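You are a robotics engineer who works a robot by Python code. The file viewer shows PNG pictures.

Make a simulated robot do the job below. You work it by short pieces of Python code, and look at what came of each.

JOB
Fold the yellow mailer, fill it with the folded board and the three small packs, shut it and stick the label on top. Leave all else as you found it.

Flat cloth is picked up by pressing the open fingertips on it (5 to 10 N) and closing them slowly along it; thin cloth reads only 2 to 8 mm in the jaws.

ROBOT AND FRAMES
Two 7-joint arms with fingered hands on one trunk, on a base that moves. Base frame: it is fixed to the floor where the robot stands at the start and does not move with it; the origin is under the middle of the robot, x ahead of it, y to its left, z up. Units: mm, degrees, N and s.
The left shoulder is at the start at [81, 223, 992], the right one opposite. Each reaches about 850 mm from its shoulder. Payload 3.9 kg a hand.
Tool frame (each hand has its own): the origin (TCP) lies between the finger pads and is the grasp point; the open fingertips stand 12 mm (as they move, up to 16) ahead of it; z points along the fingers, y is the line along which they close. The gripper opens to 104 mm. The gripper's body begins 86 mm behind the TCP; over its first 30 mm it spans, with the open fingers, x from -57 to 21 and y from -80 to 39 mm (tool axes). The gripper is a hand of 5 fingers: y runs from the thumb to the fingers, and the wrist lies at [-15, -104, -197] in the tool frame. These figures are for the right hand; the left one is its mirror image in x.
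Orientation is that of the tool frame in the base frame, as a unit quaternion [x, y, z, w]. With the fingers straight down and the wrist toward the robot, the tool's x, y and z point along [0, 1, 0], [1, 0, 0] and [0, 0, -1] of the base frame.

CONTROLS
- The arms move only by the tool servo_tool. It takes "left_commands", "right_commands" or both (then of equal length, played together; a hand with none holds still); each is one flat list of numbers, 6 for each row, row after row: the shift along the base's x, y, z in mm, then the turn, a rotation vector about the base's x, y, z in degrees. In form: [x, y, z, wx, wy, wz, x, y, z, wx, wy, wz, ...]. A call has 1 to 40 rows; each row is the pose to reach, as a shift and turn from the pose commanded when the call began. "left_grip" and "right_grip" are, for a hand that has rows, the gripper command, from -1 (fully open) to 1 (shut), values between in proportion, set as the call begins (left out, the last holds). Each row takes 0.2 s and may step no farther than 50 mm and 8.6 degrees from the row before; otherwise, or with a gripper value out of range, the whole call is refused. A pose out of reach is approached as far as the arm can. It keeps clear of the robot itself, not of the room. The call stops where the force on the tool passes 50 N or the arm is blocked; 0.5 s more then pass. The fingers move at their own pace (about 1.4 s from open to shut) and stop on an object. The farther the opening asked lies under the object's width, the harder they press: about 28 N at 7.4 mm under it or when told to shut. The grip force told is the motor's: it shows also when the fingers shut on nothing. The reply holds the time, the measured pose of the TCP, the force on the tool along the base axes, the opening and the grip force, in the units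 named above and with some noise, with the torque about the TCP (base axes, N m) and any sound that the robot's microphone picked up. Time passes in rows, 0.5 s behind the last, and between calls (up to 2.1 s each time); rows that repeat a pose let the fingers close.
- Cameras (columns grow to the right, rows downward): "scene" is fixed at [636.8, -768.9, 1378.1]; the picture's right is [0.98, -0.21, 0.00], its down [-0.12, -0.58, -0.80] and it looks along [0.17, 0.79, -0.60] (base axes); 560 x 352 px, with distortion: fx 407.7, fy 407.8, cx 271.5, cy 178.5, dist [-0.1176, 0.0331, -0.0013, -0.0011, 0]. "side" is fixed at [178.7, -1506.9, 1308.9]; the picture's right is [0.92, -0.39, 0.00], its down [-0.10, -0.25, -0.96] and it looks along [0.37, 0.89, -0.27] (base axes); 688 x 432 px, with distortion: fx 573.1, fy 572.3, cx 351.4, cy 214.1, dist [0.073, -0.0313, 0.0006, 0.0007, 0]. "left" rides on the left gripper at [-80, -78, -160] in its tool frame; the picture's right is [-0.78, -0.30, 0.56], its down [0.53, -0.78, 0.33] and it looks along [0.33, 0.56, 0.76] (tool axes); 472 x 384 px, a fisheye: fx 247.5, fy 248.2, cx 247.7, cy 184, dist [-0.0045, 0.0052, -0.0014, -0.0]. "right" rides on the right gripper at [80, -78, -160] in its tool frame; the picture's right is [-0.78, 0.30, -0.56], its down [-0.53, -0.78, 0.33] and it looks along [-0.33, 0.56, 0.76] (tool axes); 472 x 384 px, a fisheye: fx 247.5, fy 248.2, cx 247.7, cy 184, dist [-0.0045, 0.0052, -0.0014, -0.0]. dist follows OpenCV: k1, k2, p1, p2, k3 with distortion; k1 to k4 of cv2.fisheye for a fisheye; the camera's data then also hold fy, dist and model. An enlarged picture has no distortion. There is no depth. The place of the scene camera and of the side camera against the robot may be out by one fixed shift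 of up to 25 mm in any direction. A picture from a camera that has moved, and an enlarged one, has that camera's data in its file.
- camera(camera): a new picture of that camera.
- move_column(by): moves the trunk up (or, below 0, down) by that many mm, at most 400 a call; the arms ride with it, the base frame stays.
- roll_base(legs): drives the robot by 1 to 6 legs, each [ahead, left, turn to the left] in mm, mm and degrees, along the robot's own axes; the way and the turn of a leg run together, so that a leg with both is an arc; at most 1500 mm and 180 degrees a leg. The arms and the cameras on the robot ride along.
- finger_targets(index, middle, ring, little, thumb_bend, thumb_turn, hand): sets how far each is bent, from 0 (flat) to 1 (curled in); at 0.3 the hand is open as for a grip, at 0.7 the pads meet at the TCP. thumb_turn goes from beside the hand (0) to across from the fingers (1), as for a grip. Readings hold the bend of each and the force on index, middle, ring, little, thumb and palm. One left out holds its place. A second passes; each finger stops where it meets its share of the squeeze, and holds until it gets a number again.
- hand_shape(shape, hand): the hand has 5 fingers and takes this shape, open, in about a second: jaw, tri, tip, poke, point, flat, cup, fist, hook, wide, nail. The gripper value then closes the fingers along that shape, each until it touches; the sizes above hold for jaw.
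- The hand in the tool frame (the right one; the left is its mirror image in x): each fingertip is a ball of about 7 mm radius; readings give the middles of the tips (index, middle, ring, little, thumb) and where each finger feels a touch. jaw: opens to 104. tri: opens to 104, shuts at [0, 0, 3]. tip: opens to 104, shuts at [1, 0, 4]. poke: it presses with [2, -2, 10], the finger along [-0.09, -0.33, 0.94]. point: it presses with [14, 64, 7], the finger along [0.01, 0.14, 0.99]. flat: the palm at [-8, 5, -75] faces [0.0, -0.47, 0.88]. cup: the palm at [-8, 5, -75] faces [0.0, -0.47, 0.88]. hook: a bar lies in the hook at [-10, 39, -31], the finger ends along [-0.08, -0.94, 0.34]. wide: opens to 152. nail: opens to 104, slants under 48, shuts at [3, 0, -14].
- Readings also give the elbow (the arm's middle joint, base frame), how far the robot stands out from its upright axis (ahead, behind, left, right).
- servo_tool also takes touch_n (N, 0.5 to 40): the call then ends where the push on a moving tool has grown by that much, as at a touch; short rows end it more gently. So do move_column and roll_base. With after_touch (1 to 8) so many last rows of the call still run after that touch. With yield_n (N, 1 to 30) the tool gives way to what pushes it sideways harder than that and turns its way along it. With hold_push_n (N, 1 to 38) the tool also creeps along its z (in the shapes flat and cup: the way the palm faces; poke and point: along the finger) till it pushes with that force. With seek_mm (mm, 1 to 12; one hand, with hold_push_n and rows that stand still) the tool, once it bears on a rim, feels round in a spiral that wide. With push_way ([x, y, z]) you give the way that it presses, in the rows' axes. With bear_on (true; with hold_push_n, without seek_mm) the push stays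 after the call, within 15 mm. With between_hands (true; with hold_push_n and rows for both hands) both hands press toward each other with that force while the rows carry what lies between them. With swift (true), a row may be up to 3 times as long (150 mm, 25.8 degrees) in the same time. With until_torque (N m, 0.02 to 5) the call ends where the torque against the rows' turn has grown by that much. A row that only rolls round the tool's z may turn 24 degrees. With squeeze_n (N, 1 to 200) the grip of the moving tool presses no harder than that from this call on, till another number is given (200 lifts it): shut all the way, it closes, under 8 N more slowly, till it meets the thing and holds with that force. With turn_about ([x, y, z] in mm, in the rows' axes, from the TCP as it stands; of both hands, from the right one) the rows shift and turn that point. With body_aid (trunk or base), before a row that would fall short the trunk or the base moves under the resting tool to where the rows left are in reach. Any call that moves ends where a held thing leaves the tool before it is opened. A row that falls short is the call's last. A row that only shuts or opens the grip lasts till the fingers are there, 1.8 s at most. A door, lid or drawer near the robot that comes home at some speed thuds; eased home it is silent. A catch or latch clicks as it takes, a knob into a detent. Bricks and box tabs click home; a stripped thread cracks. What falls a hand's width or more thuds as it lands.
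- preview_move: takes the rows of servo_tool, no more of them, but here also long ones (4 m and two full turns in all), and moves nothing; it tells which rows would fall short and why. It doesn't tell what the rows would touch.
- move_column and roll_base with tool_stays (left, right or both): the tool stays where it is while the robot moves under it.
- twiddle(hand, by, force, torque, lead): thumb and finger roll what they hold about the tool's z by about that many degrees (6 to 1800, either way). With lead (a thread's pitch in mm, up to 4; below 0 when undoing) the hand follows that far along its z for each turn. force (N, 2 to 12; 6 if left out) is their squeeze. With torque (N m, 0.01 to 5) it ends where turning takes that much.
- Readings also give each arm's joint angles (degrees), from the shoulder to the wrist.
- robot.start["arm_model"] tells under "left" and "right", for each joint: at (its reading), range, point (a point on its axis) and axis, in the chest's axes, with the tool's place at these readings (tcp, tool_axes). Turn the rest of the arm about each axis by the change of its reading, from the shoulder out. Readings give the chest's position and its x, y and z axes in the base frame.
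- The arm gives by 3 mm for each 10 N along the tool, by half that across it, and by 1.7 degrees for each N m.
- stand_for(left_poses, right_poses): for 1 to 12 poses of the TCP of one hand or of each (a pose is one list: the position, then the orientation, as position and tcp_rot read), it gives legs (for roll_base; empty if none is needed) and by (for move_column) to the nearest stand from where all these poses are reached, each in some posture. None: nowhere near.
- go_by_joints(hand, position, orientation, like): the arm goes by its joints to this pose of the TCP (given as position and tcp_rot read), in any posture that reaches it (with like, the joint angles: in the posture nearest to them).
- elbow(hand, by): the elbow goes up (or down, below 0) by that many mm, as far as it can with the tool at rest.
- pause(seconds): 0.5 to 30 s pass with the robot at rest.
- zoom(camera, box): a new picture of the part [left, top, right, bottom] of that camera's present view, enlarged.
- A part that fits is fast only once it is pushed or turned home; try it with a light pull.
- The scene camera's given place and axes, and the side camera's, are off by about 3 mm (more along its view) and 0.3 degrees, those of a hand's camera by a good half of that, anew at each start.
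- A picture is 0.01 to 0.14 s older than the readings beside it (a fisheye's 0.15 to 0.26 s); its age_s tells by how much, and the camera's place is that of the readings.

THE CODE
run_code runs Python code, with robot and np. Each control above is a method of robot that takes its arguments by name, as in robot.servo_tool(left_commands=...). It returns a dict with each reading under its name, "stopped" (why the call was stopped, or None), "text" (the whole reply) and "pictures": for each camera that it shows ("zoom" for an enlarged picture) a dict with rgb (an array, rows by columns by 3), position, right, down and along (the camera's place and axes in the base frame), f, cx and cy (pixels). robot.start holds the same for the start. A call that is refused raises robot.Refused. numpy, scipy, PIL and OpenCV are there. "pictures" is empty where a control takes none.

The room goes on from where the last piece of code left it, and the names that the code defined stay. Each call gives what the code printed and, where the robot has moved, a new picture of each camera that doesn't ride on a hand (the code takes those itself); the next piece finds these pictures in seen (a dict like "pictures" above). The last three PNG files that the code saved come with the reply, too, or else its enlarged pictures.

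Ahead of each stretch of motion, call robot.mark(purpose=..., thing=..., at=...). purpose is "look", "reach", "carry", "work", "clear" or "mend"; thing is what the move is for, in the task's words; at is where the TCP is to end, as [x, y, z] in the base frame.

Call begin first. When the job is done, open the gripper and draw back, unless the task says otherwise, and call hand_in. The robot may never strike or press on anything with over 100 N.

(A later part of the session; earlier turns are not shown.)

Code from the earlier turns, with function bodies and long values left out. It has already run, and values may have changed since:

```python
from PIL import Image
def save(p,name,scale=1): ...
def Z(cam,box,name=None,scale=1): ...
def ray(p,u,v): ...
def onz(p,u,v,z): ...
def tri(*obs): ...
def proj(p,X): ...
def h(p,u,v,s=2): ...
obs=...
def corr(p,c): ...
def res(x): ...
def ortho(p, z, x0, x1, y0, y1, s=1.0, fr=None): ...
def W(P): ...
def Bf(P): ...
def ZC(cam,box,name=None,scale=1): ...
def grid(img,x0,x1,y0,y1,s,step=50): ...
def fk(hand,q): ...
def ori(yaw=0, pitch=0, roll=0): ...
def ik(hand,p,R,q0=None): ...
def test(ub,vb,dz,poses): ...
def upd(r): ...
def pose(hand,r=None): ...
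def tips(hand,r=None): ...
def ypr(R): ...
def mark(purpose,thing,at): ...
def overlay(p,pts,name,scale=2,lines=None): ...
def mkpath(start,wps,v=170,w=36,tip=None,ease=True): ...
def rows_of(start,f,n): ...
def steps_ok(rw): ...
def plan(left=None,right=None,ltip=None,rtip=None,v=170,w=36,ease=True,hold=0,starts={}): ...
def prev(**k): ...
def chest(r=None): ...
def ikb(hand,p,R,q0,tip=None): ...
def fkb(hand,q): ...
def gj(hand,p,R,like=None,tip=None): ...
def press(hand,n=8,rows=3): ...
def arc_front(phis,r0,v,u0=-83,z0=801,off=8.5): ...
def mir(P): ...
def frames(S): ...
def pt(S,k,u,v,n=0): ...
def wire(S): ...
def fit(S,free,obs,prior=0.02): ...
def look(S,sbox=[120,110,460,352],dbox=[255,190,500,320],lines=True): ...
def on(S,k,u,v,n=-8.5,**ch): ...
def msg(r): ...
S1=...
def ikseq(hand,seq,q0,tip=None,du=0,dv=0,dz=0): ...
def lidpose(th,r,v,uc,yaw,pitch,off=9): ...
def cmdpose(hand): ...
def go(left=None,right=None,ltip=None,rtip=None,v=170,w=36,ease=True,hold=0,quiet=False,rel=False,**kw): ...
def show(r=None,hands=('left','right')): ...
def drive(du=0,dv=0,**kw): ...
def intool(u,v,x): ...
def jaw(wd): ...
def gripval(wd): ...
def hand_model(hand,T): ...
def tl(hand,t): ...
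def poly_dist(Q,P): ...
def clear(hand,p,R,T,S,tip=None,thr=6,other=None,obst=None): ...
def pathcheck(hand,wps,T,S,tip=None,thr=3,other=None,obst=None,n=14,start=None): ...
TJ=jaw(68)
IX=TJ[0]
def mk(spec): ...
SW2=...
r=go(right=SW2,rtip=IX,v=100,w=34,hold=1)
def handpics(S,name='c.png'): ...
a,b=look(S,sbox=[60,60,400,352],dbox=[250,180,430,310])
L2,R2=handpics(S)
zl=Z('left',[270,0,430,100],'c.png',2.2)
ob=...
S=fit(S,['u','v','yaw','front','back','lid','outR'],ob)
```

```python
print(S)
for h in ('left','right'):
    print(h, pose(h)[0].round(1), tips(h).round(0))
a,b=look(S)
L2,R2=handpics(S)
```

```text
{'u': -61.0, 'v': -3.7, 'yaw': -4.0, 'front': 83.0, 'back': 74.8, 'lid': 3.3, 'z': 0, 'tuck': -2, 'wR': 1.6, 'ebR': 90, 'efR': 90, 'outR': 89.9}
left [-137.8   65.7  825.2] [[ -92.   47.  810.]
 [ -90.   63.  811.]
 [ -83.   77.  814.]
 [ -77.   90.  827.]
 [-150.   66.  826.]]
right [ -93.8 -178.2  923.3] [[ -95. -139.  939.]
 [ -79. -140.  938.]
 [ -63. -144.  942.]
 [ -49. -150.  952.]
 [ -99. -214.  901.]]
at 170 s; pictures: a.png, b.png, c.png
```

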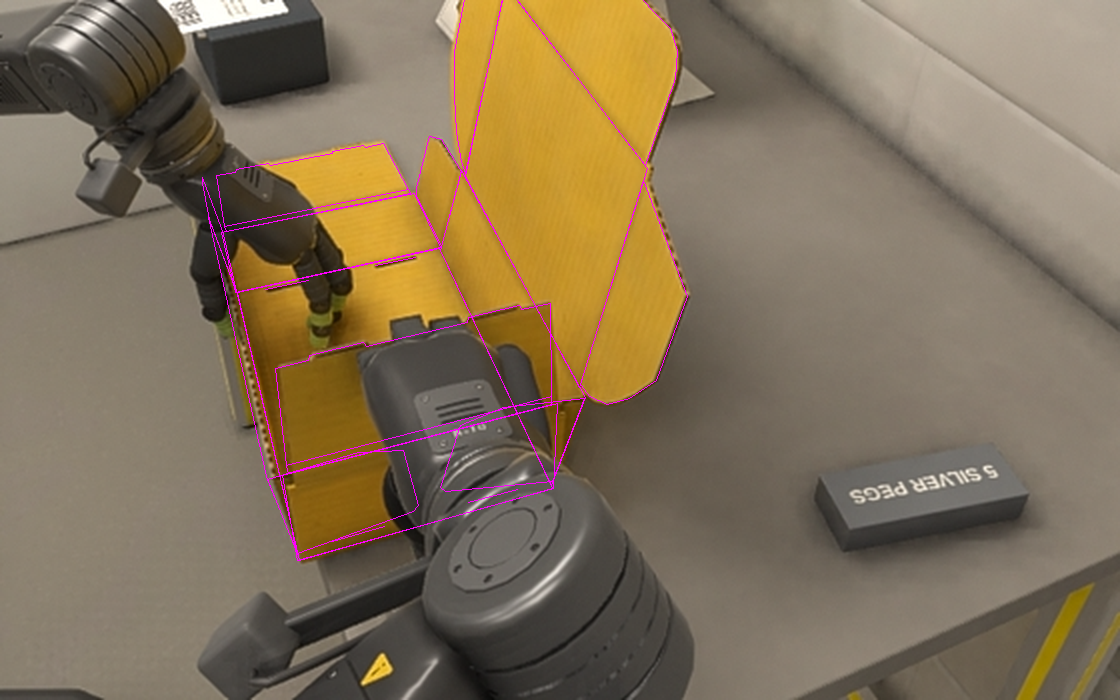

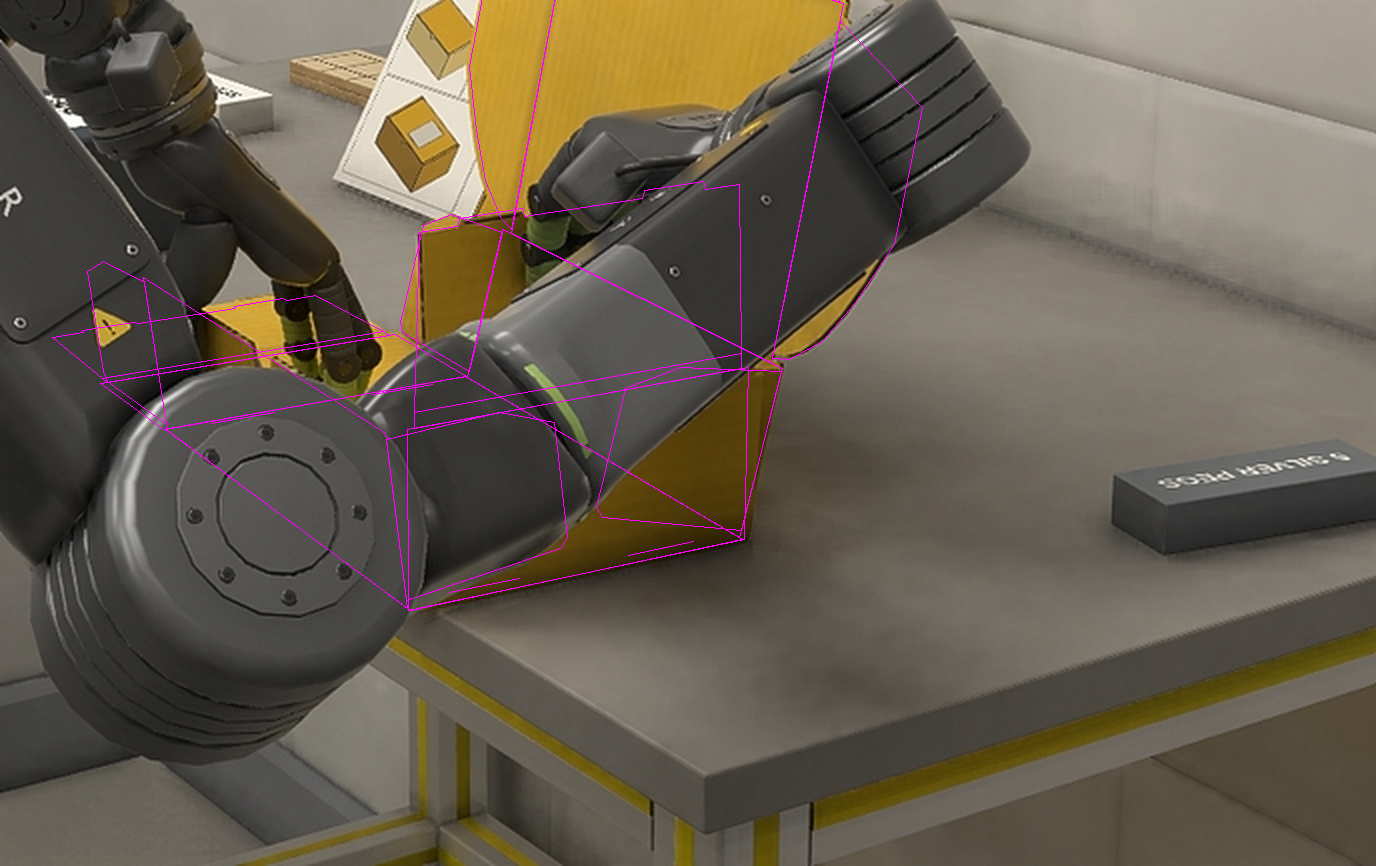

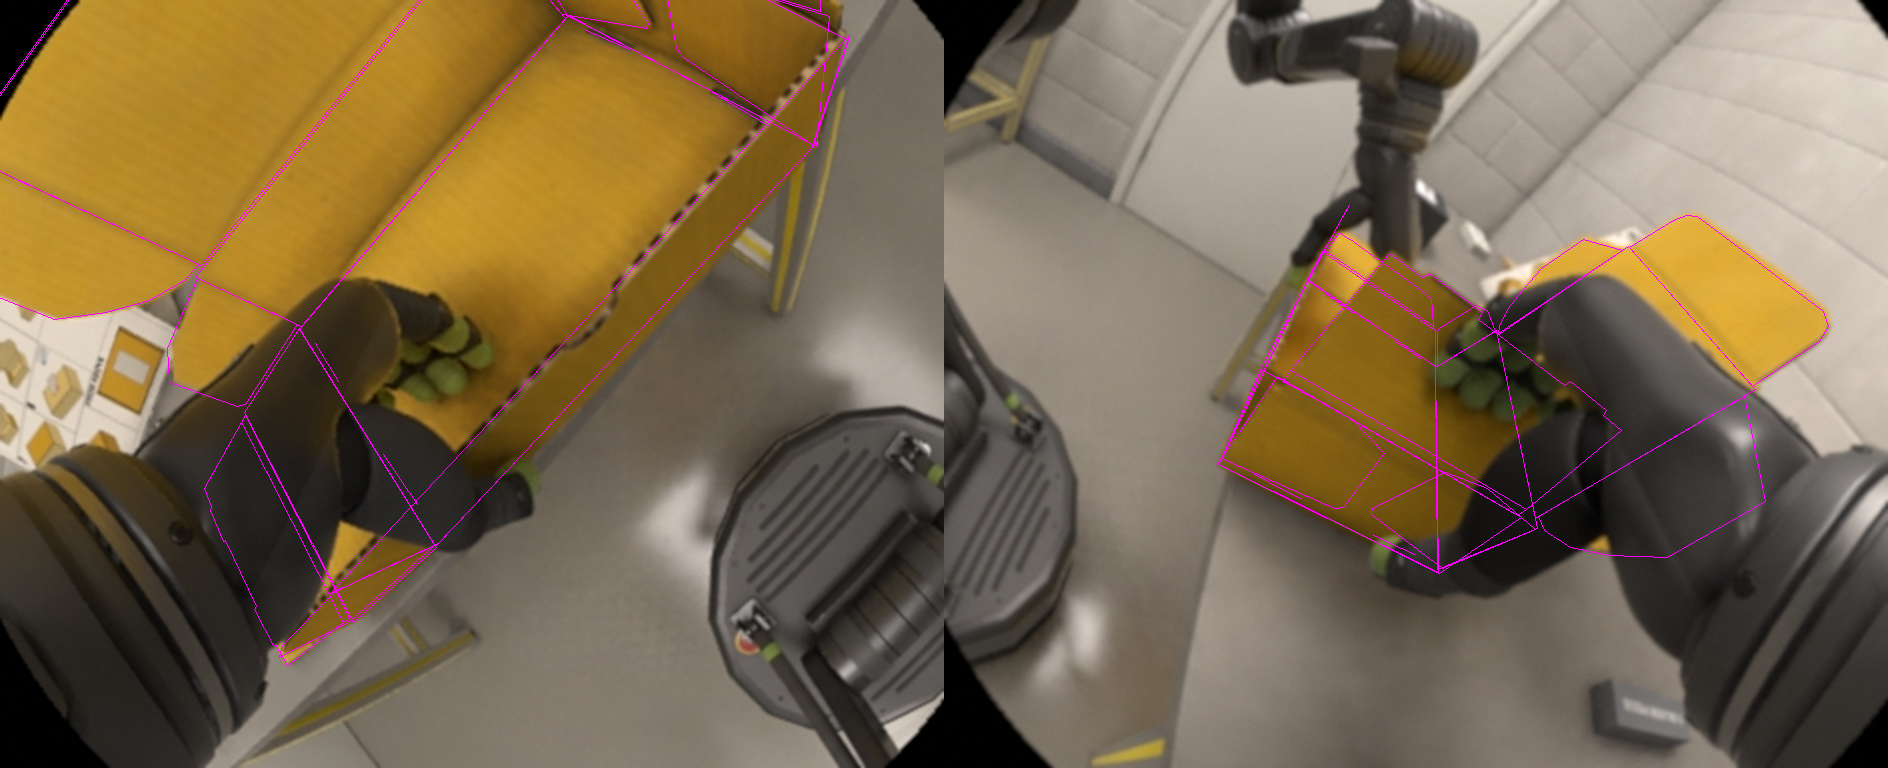

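```python
mark('work','front wall of the yellow mailer held upright',pose('left')[0])
r=upd(robot.finger_targets(thumb_bend=0.685,hand='left')); 
print(r['left_bend'],r['left_finger forces'],r['left_ft_force'])
r=press('left',18,2)
print(r['left_bend'],r['left_finger forces'],r['left_ft_force'], tips('left').round(0))
def rollwp(th,r,pitch,yaw=86,u=-20,n=-9.5):
    return (pt(dict(S,outR=90,rollR=th),'inR',u,-214-r,n),ori(yaw,pitch))
seq=[rollwp(*x) for x in [(20,58,24),(45,58,20),(70,58,20),(90,58,20),(110,56,14),(130,52,4)]]
for s in seq: print(s[0].round(1))
q0=np.array(r['right_joint angles'])
print(ikseq('right',seq,q0,tip=IX))
a,b=look(S); L2,R2=handpics(S)
```

```text
[0.35, 0.38, 0.37, 0.4, 0.68, 1.0] [16.7, 3.7, 0.0, 0.0, 4.8, 0.1] [-3.9, 1.0, 19.5]
t 171.4 stopped: None 
  left [-138.3   66.6  825.4] ypr [-17.7 -13.2  -0.4] F [-3.5  2.5 19. ] w 44.2 ff [16.5, 3.9, 0.1, 0.0, 4.9, 0.0] q [29, 23, -50, 115, 23, -94, 40]
     tips [[-91, 47, 810], [-90, 66, 811], [-83, 78, 814], [-77, 91, 827], [-144, 66, 826]]
[0.35, 0.38, 0.37, 0.4, 0.68, 1.0] [16.5, 3.9, 0.1, 0.0, 4.9, 0.0] [-3.7, 1.4, 18.7] [[ -91.   47.  810.]
 [ -90.   66.  811.]
 [ -83.   78.  814.]
 [ -77.   91.  827.]
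 [-144.   66.  826.]]
[ -89.  -117.9  944.6]
[-87.3 -93.1 934.2]
[-86.  -74.9 914.5]
[-85.5 -67.2 894.4]
[-85.6 -68.5 873.8]
[-86.2 -77.8 856.8]
   [ -89. -118.  945.] [ 33.  45. -29.  95. -73.  72. 116.] err 0.0 mg 42 [-361. -442. 1015.]
   [-87. -93. 934.] [ 41.  48. -44.  97. -72.  64. 119.] err 0.0 mg 46 [-342. -451. 1043.]
   [-86. -75. 914.] [ 50.  50. -60.  96. -66.  54. 116.] err 0.0 mg 48 [-326. -457. 1068.]
   [-85. -67. 894.] [ 59.  51. -77.  94. -56.  46. 109.] err 0.0 mg 49 [-310. -459. 1096.]
   [-86. -69. 874.] [ 61.  50. -80.  94. -65.  46. 116.] err 0.0 mg 49 [-302. -453. 1098.]
   [-86. -78. 857.] [ 64.  48. -81.  96. -78.  51. 128.] err 0.0 mg 44 [-291. -445. 1102.]
None
at 171 s; pictures: scene, side, a.png, b.png, c.png
```

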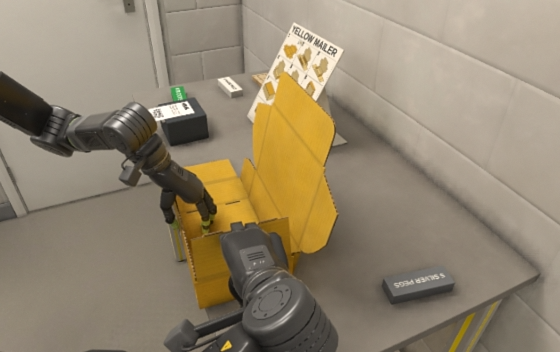

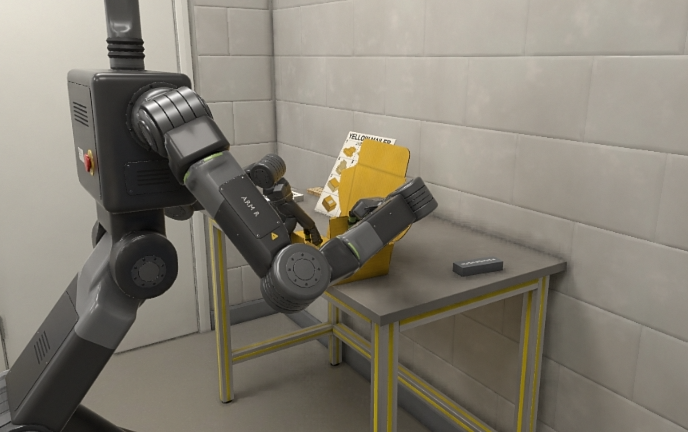

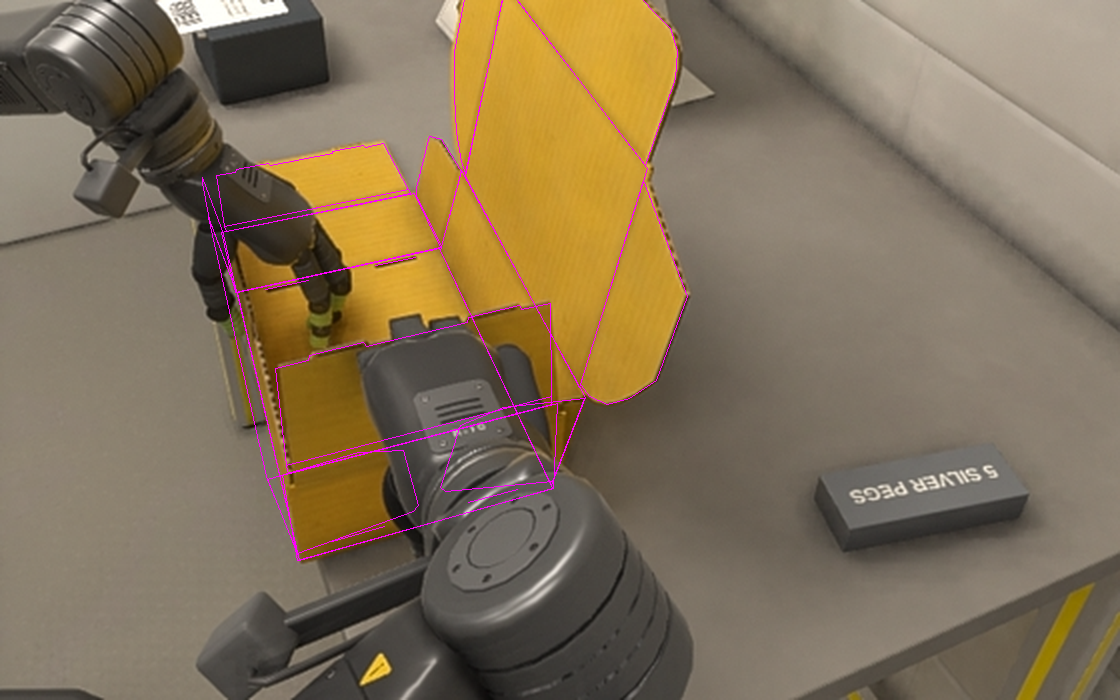

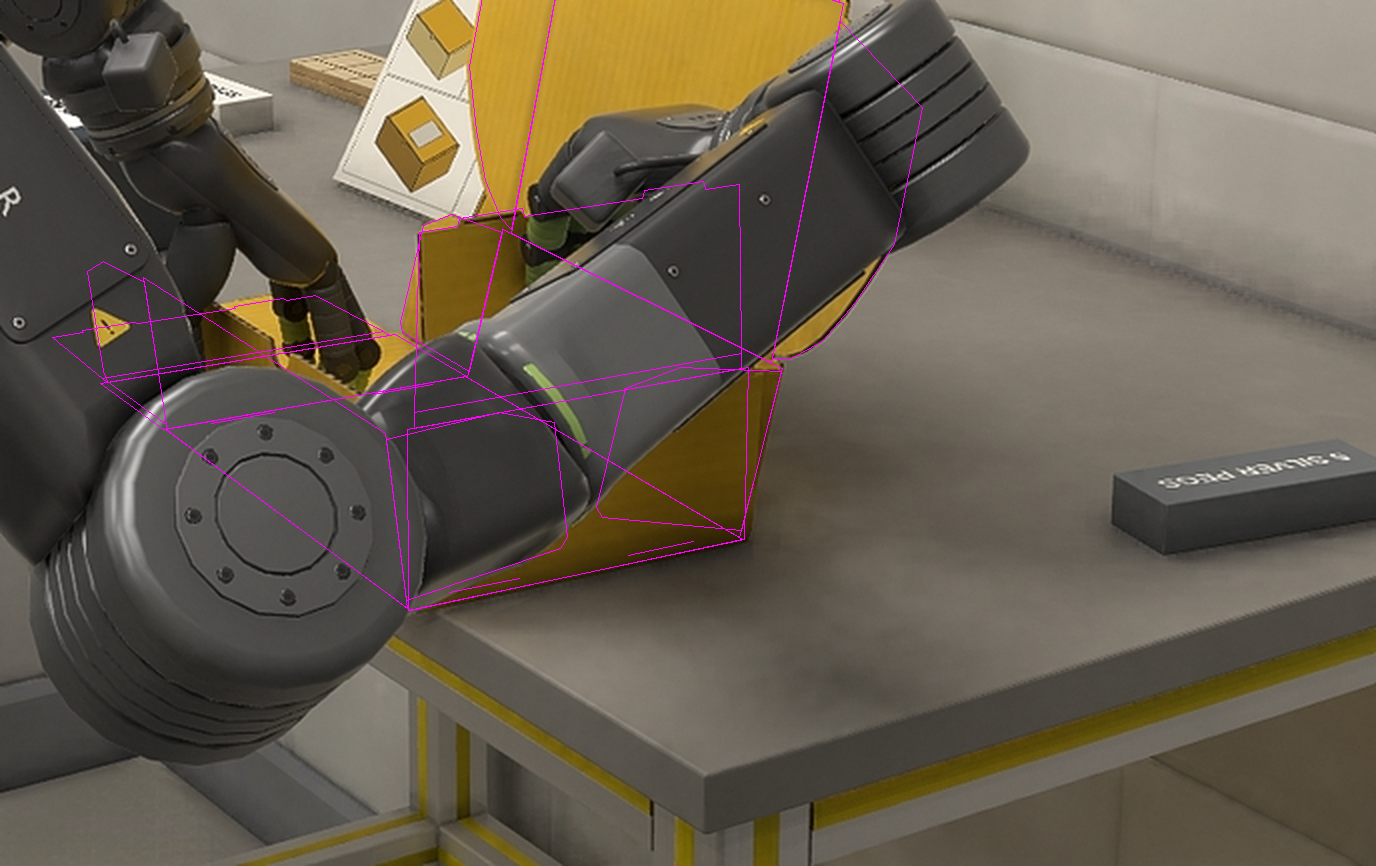

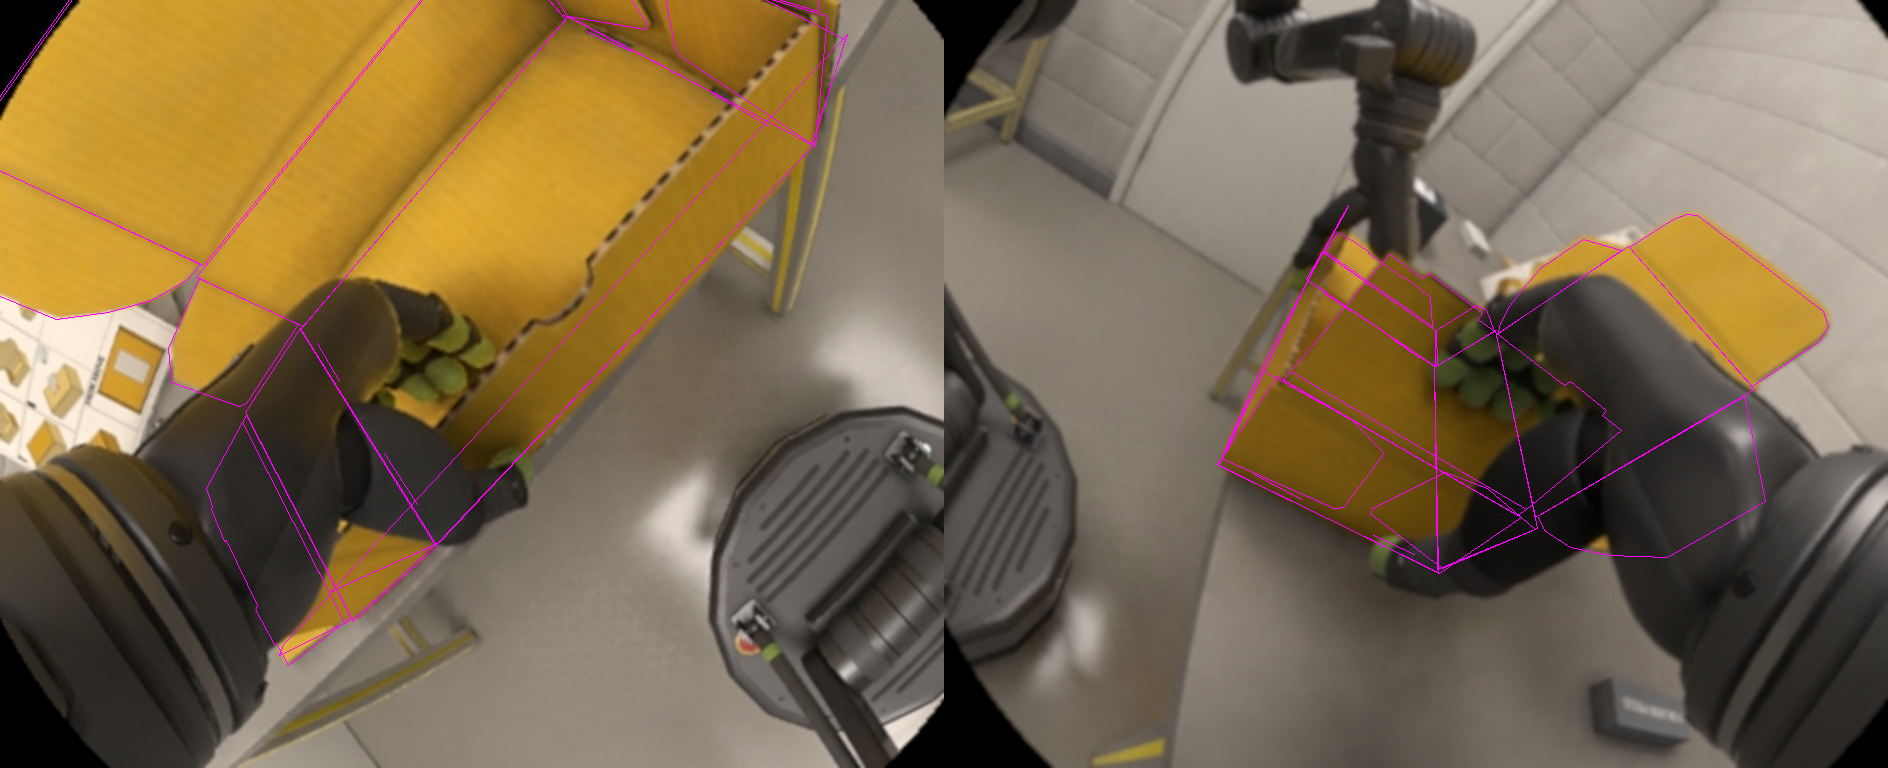

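```python
from PIL import Image
a=ZC('scene',[170,215,250,315])
import cv2
print(a['rgb'].shape)
def ov(p,Ss,name,scale=2):
    overlay(p,[],name,scale,lines=wire(Ss))
ov(a,dict(S,front=94),'a.png')
L=ZC('left',[330,0,450,110]); ov(L,dict(S,front=94),'b.png')
```

```text
(350, 560, 3)
at 171 s; pictures: a.png, b.png
```

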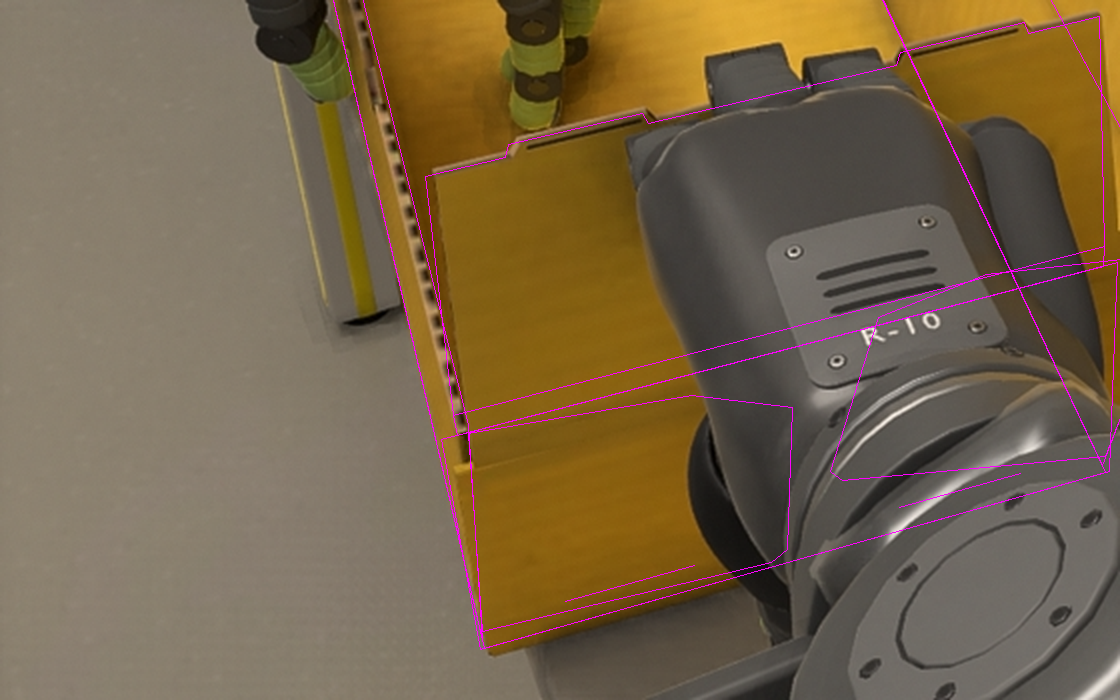

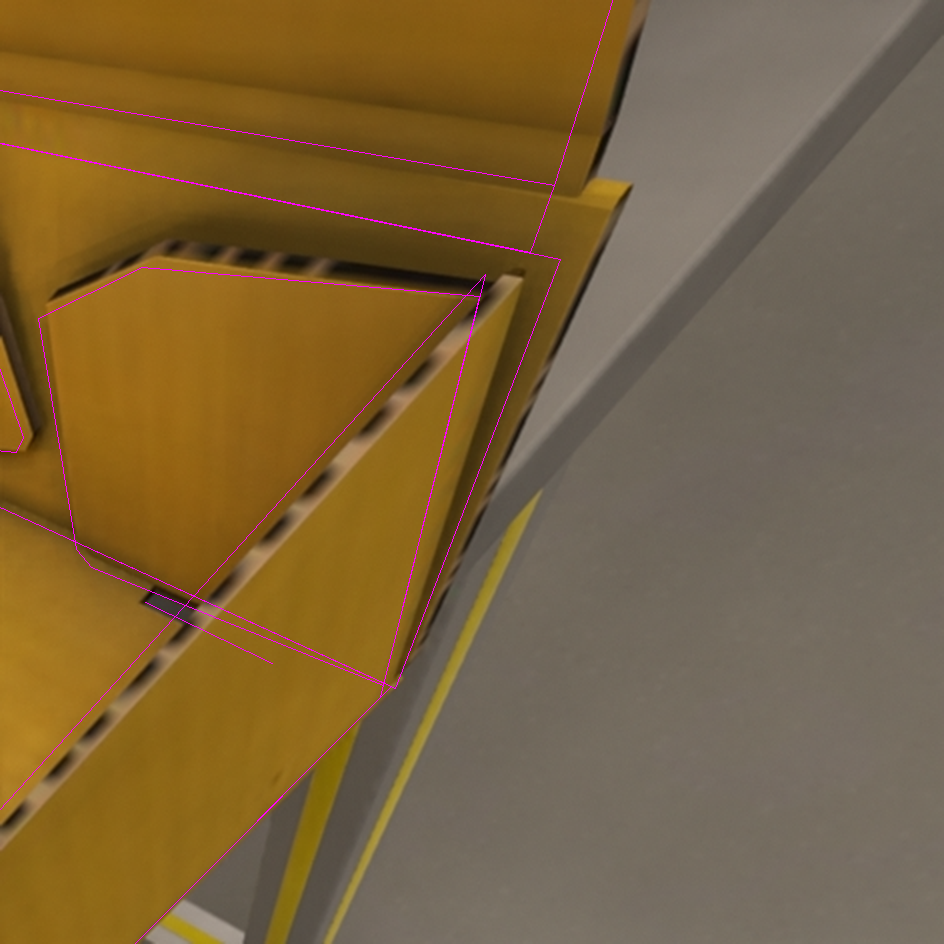

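```python
obs=[(h(a,456,467),'outR',(-82.5,-207,0)),(h(a,490,655),'outR',(-82.5,-128,-1.5)),(h(a,433,171),'inR',(-76,-289.5,0)),(h(a,1100,16),'inR',(76,-289.5,0)),
(h(L,630,187),'outR',(-82.5,-207,0)),(h(L,603,137),'spR',(-79,-214,1)),(h(L,520,273),'front',(-160,-125.5,0)),(h(L,163,248),'efR',(-154,-178,0)),(h(L,50,299),'efR',(-142,-203,0)),(h(L,398,686),'outR',(-82.5,-128,0))]
S1=fit(dict(S,front=92,outR=82,rollR=15),['u','v','front','efR','outR','rollR'],obs)
print(S1)
ov(a,S1,'a.png'); ov(L,S1,'b.png')
```

```text
Traceback (most recent call last):
  File "code79", line 1, in <module>
    obs=[(h(a,456,467),'outR',(-82.5,-207,0)),(h(a,490,655),'outR',(-82.5,-128,-1.5)),(h(a,433,171),'inR',(-76,-289.5,0)),(h(a,1100,16),'inR',(76,-289.5,0)),
          ~^^^^^^^^^^^
TypeError: 'str' object is not callable
at 171 s; pictures: none, as the robot has not moved
```

```python
def hx(p,u,v,scale=2): return (p,(u+.5)/scale-.5,(v+.5)/scale-.5)
h=hx
obs=[(h(a,456,467),'outR',(-82.5,-207,0)),(h(a,490,655),'outR',(-82.5,-128,-1.5)),(h(a,433,171),'inR',(-76,-289.5,0)),(h(a,1100,16),'inR',(76,-289.5,0)),
(h(L,630,187),'outR',(-82.5,-207,0)),(h(L,603,137),'spR',(-79,-214,1)),(h(L,520,273),'front',(-160,-125.5,0)),(h(L,163,248),'efR',(-154,-178,0)),(h(L,50,299),'efR',(-142,-203,0)),(h(L,398,686),'outR',(-82.5,-128,0))]
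S1=fit(dict(S,front=92,outR=82,rollR=15),['u','v','front','efR','outR','rollR'],obs)
ov(a,S1,'a.png'); ov(L,S1,'b.png')
```

```text
rms 2.35 {'u': -60.6, 'v': -4.5, 'yaw': -4.0, 'front': 91.1, 'back': 74.8, 'lid': 3.3, 'z': 0, 'tuck': -2, 'wR': 1.6, 'ebR': 90, 'efR': 90.2, 'outR': 84.4, 'rollR': 13.3}
at 171 s; pictures: a.png, b.png
```

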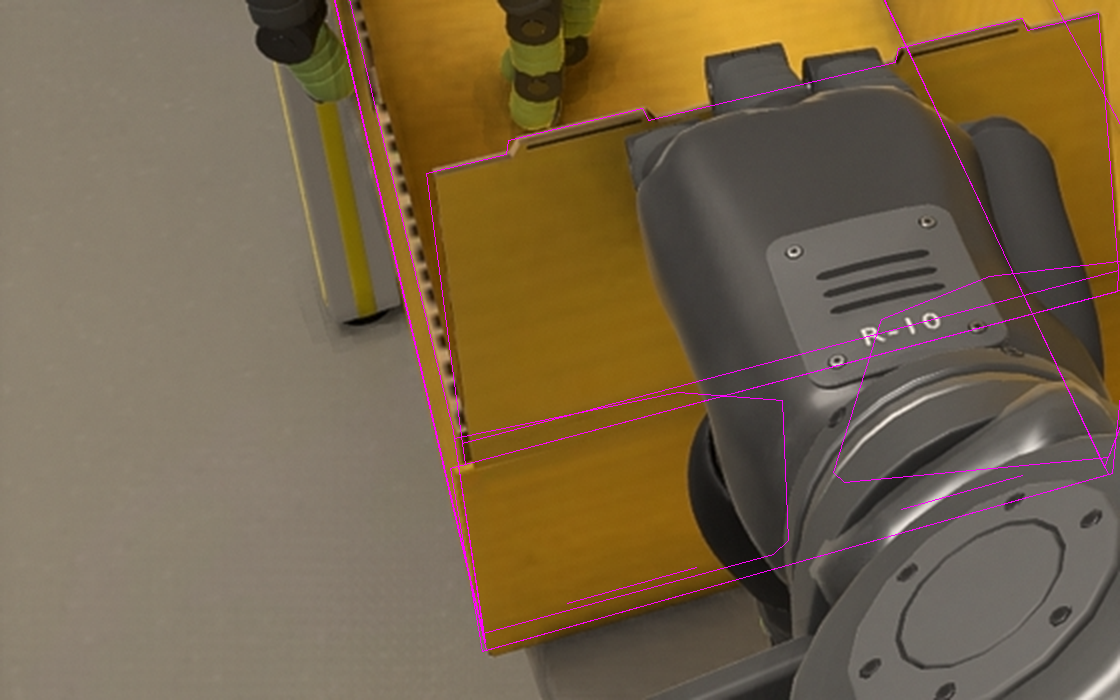

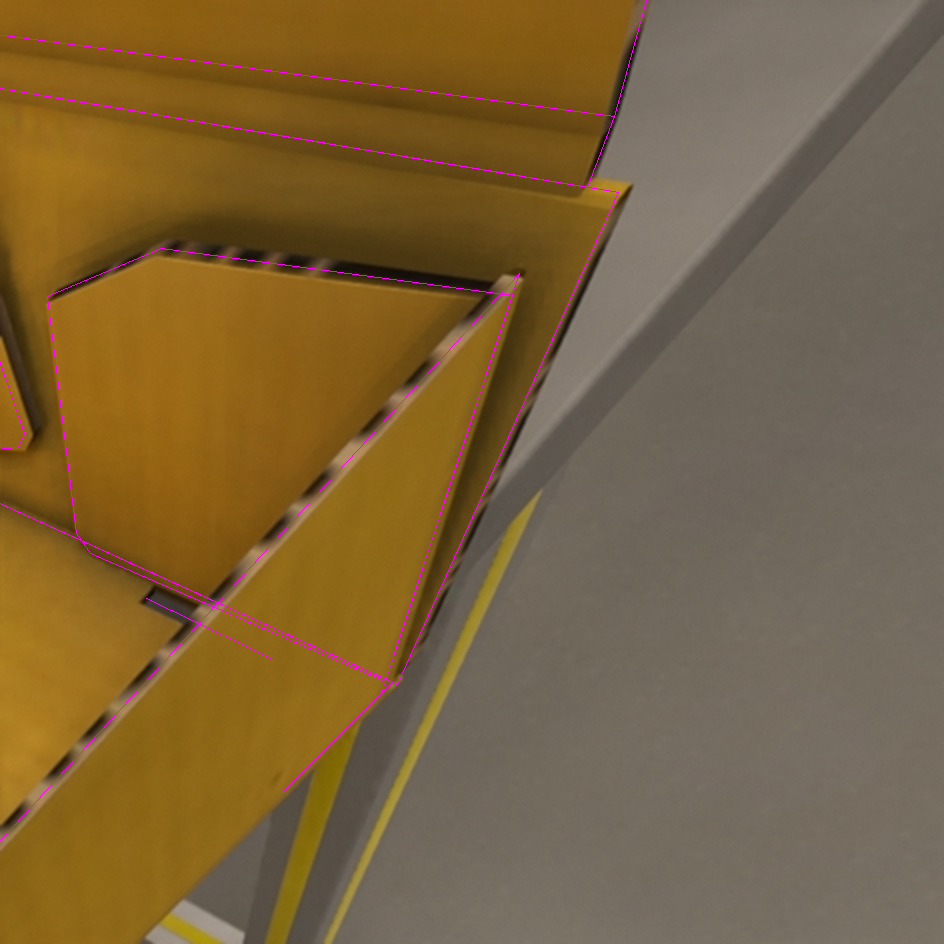

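```python
S=S1
seq=[rollwp(*x) for x in [(20,58,24),(45,58,20),(70,58,20)]]
mark('work','right inner wall of the yellow mailer',seq[-1][0])
r=go(right=seq,rtip=IX,v=60,w=20)
show(r,['left'])
S2=dict(S,outR=90,rollR=70)
a,b=look(S2)
L=ZC('left',[270,0,430,100]); ov(L,S2,'c.png')
```

```text
t 173.7 stopped: None 
  right [ -84.  -116.9  904.4] ypr [85.9 20.3 -0. ] F [ 0.1 -2.3  1.8] w 69.3 ff [0.5, 2.6, 0.0, 0.1, 0.0, 0.0] q [28, 32, -22, 97, -90, 80, 122]
     tips [[-86, -76, 916], [-70, -77, 915], [-54, -80, 919], [-40, -84, 929], [-88, -155, 886]]
t 173.7 stopped: None 
  left [-138.4   66.6  825.4] ypr [-17.7 -13.2  -0.4] F [-3.   2.  19.5] w 44.2 ff [16.4, 3.8, 0.0, 0.0, 4.9, 0.0] q [29, 23, -50, 115, 23, -94, 40]
     tips [[-91, 47, 810], [-90, 66, 811], [-83, 78, 814], [-77, 91, 827], [-144, 66, 826]]
at 174 s; pictures: scene, side, a.png, b.png, c.png
```

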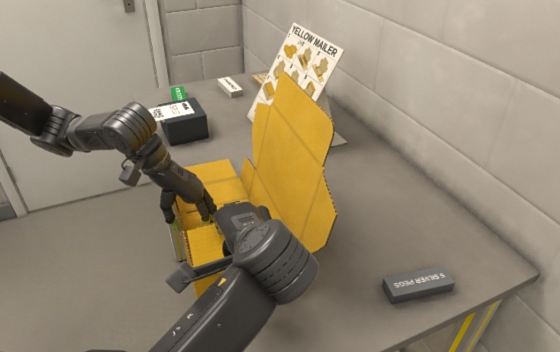

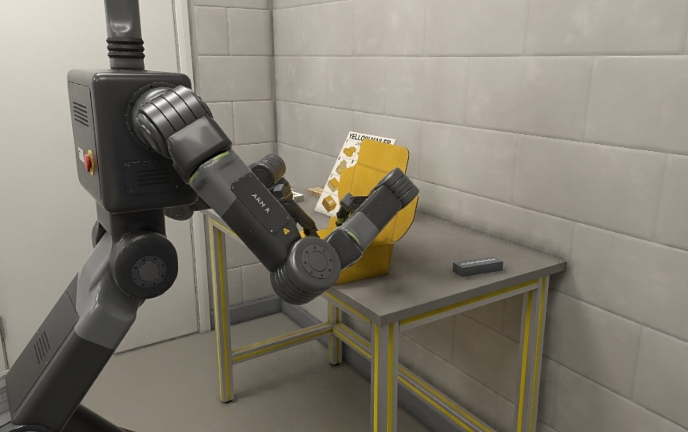

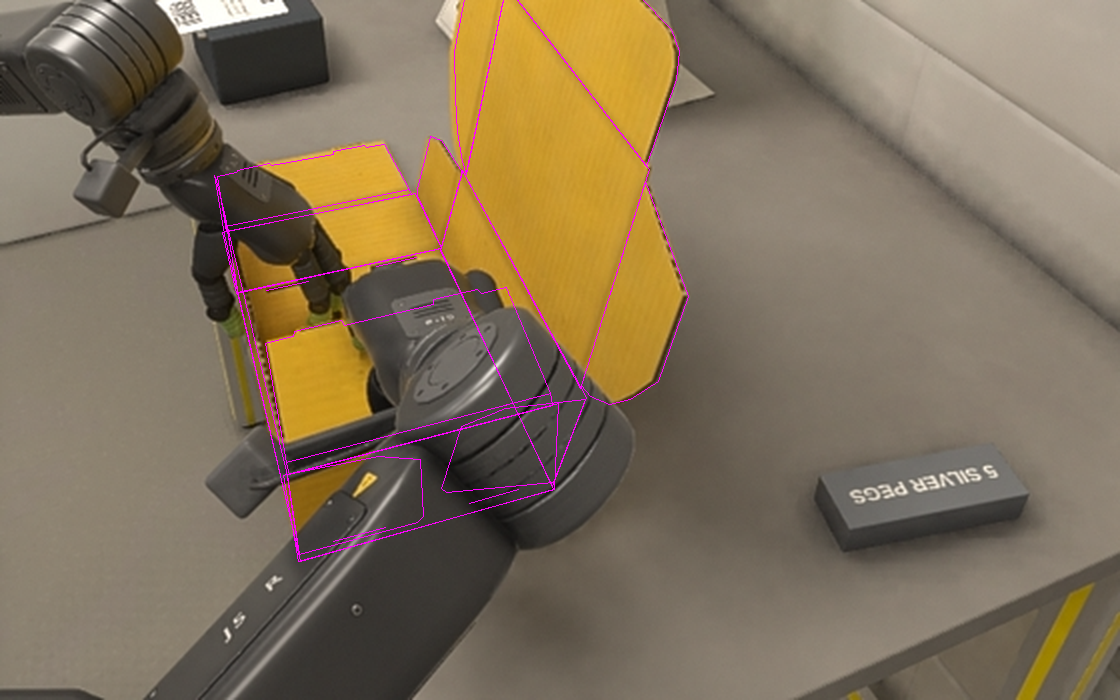

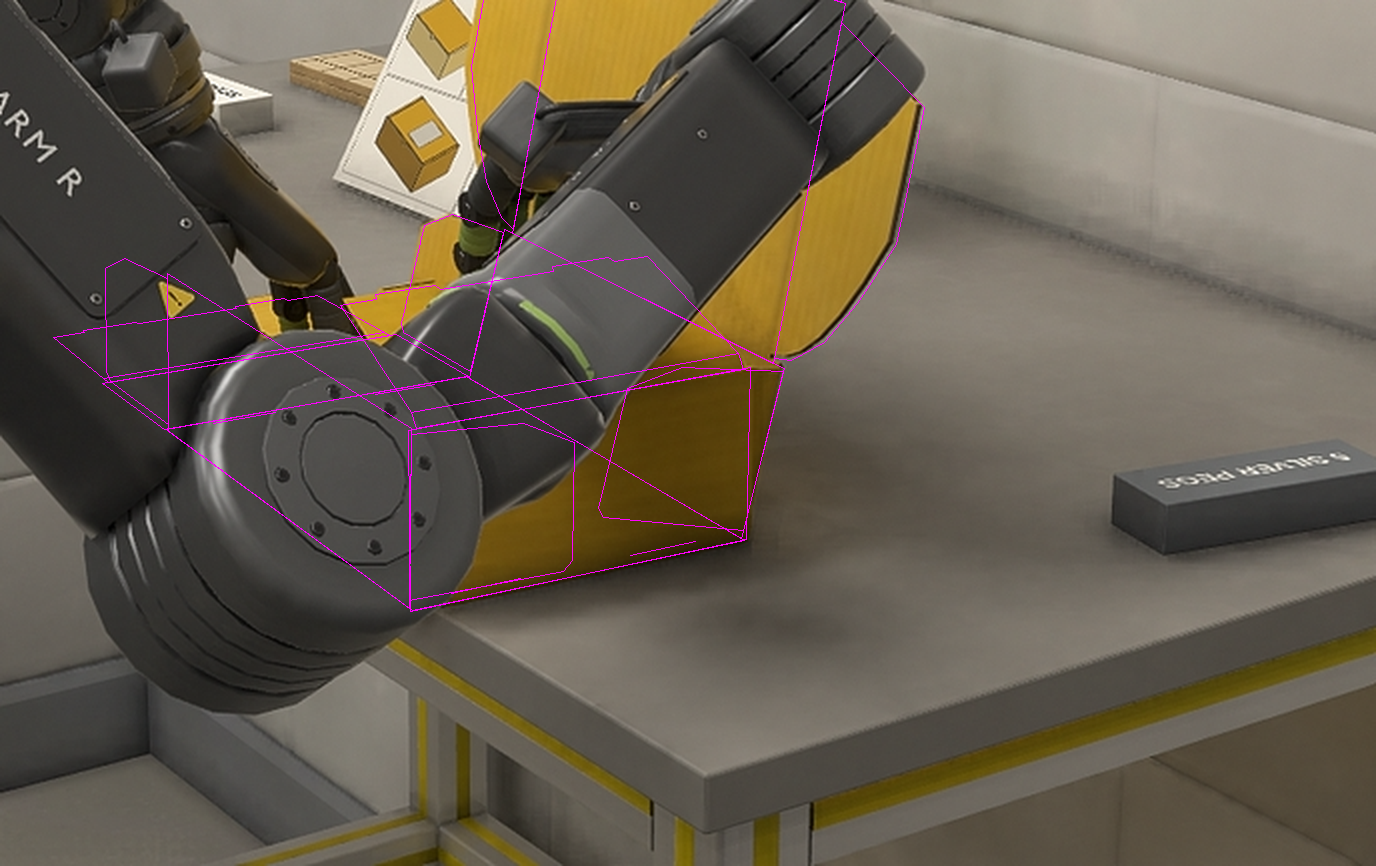

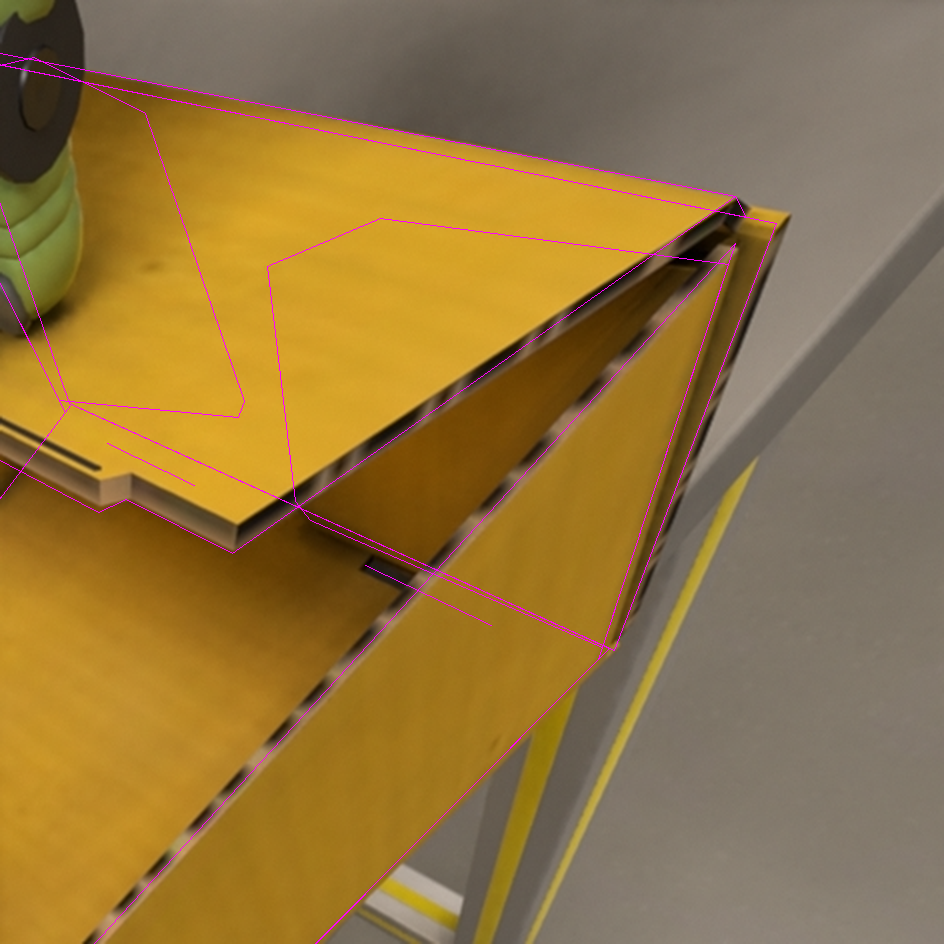

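```python
def boxc(S,P):
    R,t=frames(S)['base']; return (np.array(P)-t)@R
for th,rr,pitch,wd in [(90,58,20,68),(105,57,16,68),(115,56,12,68),(125,54,8,68),(125,54,8,56),(142,52,3,46),(142,52,3,40),(160,50,0,26),(178,48,0,10)]:
    p,R=rollwp(th,rr,pitch); T=jaw(wd); Ss=dict(S,outR=90,rollR=th)
    tcp=p-R@T[0]
    print(th,wd,'tcp',boxc(S,tcp).round(),'ix',boxc(S,p).round(),'thumb',boxc(S,tcp+R@T[4]).round(),clear('right',p,R,T,Ss,T[0],thr=8))
```

```text
90 68 tcp [ -14. -105.   83.] ix [-20. -65.  93.] thumb [ -14. -143.   66.] outR/thumb2 6, inR/middle2 -0
105 68 tcp [ -14. -105.   70.] ix [-20. -65.  78.] thumb [ -14. -145.   56.] outR/thumb2 7, inR/middle2 -0
115 68 tcp [ -14. -108.   62.] ix [-20. -67.  68.] thumb [ -14. -149.   51.] inR/middle2 -0
125 68 tcp [ -14. -113.   57.] ix [-20. -72.  59.] thumb [ -14. -154.   48.] inR/middle2 0
125 56 tcp [ -14. -107.   58.] ix [-20. -72.  59.] thumb [ -14. -143.   50.] efR/thumb2 8, outR/thumb2 5, inR/middle2 0
142 46 tcp [ -14. -112.   48.] ix [-20. -82.  46.] thumb [ -14. -143.   44.] outR/thumb2 5, inR/middle2 0
142 40 tcp [ -14. -109.   48.] ix [-20. -82.  46.] thumb [ -14. -137.   44.] efR/thumb2 2, outR/thumb2 -1, spR/thumb2 7, inR/middle2 0
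160 26 tcp [ -14. -115.   40.] ix [-20. -95.  36.] thumb [ -14. -136.   37.] efR/thumb2 1, outR/thumb2 -1, inR/middle2 0
178 10 tcp [ -14. -122.   35.] ix [ -20. -110.   31.] thumb [ -14. -135.   32.] efR/thumb2 0, ebR/ring2 8, outR/thumb2 -3, inR/middle2 0
at 174 s; pictures: none, as the robot has not moved
```

```python
seq=[rollwp(*x) for x in [(90,58,20),(105,57,16),(117,56,11)]]
mark('work','right inner wall of the yellow mailer',pt(S,'base',-14,-126,35))
r=go(right=seq,rtip=IX,v=60,w=20)
F=np.linalg.norm(r['right_ft_force'])
if F<9 and not r['stopped']:
    T=jaw(46); p,R=rollwp(142,52,3)
    r=go(right=[(p-R@T[0],R)],v=45,w=20,right_grip=gripval(46))
show(r,['left'])
S2=dict(S,outR=90,rollR=142)
a,b=look(S2)
L=ZC('left',[270,0,430,100]); ov(L,S2,'c.png')
```

```text
t 175.7 stopped: None 
  right [ -83.6 -109.3  871.7] ypr [86.  12.5 -0.3] F [-1.8 -1.5 17.2] w 69.7 ff [4.4, 11.9, 0.0, 0.0, 0.0, 0.0] q [30, 31, -26, 96, -98, 80, 123]
     tips [[-87, -67, 877], [-70, -67, 878], [-53, -71, 881], [-40, -74, 892], [-88, -150, 859]]
t 175.7 stopped: None 
  left [-138.3   66.7  825.3] ypr [-17.7 -13.1  -0.4] F [ 0.   0.1 18.5] w 46.1 ff [16.5, 2.5, 0.0, 0.1, 0.0, 0.1] q [29, 23, -50, 114, 23, -94, 40]
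     tips [[-91, 47, 810], [-89, 66, 811], [-83, 77, 815], [-77, 91, 827], [-146, 69, 825]]
at 176 s; pictures: scene, side, a.png, b.png, c.png
```

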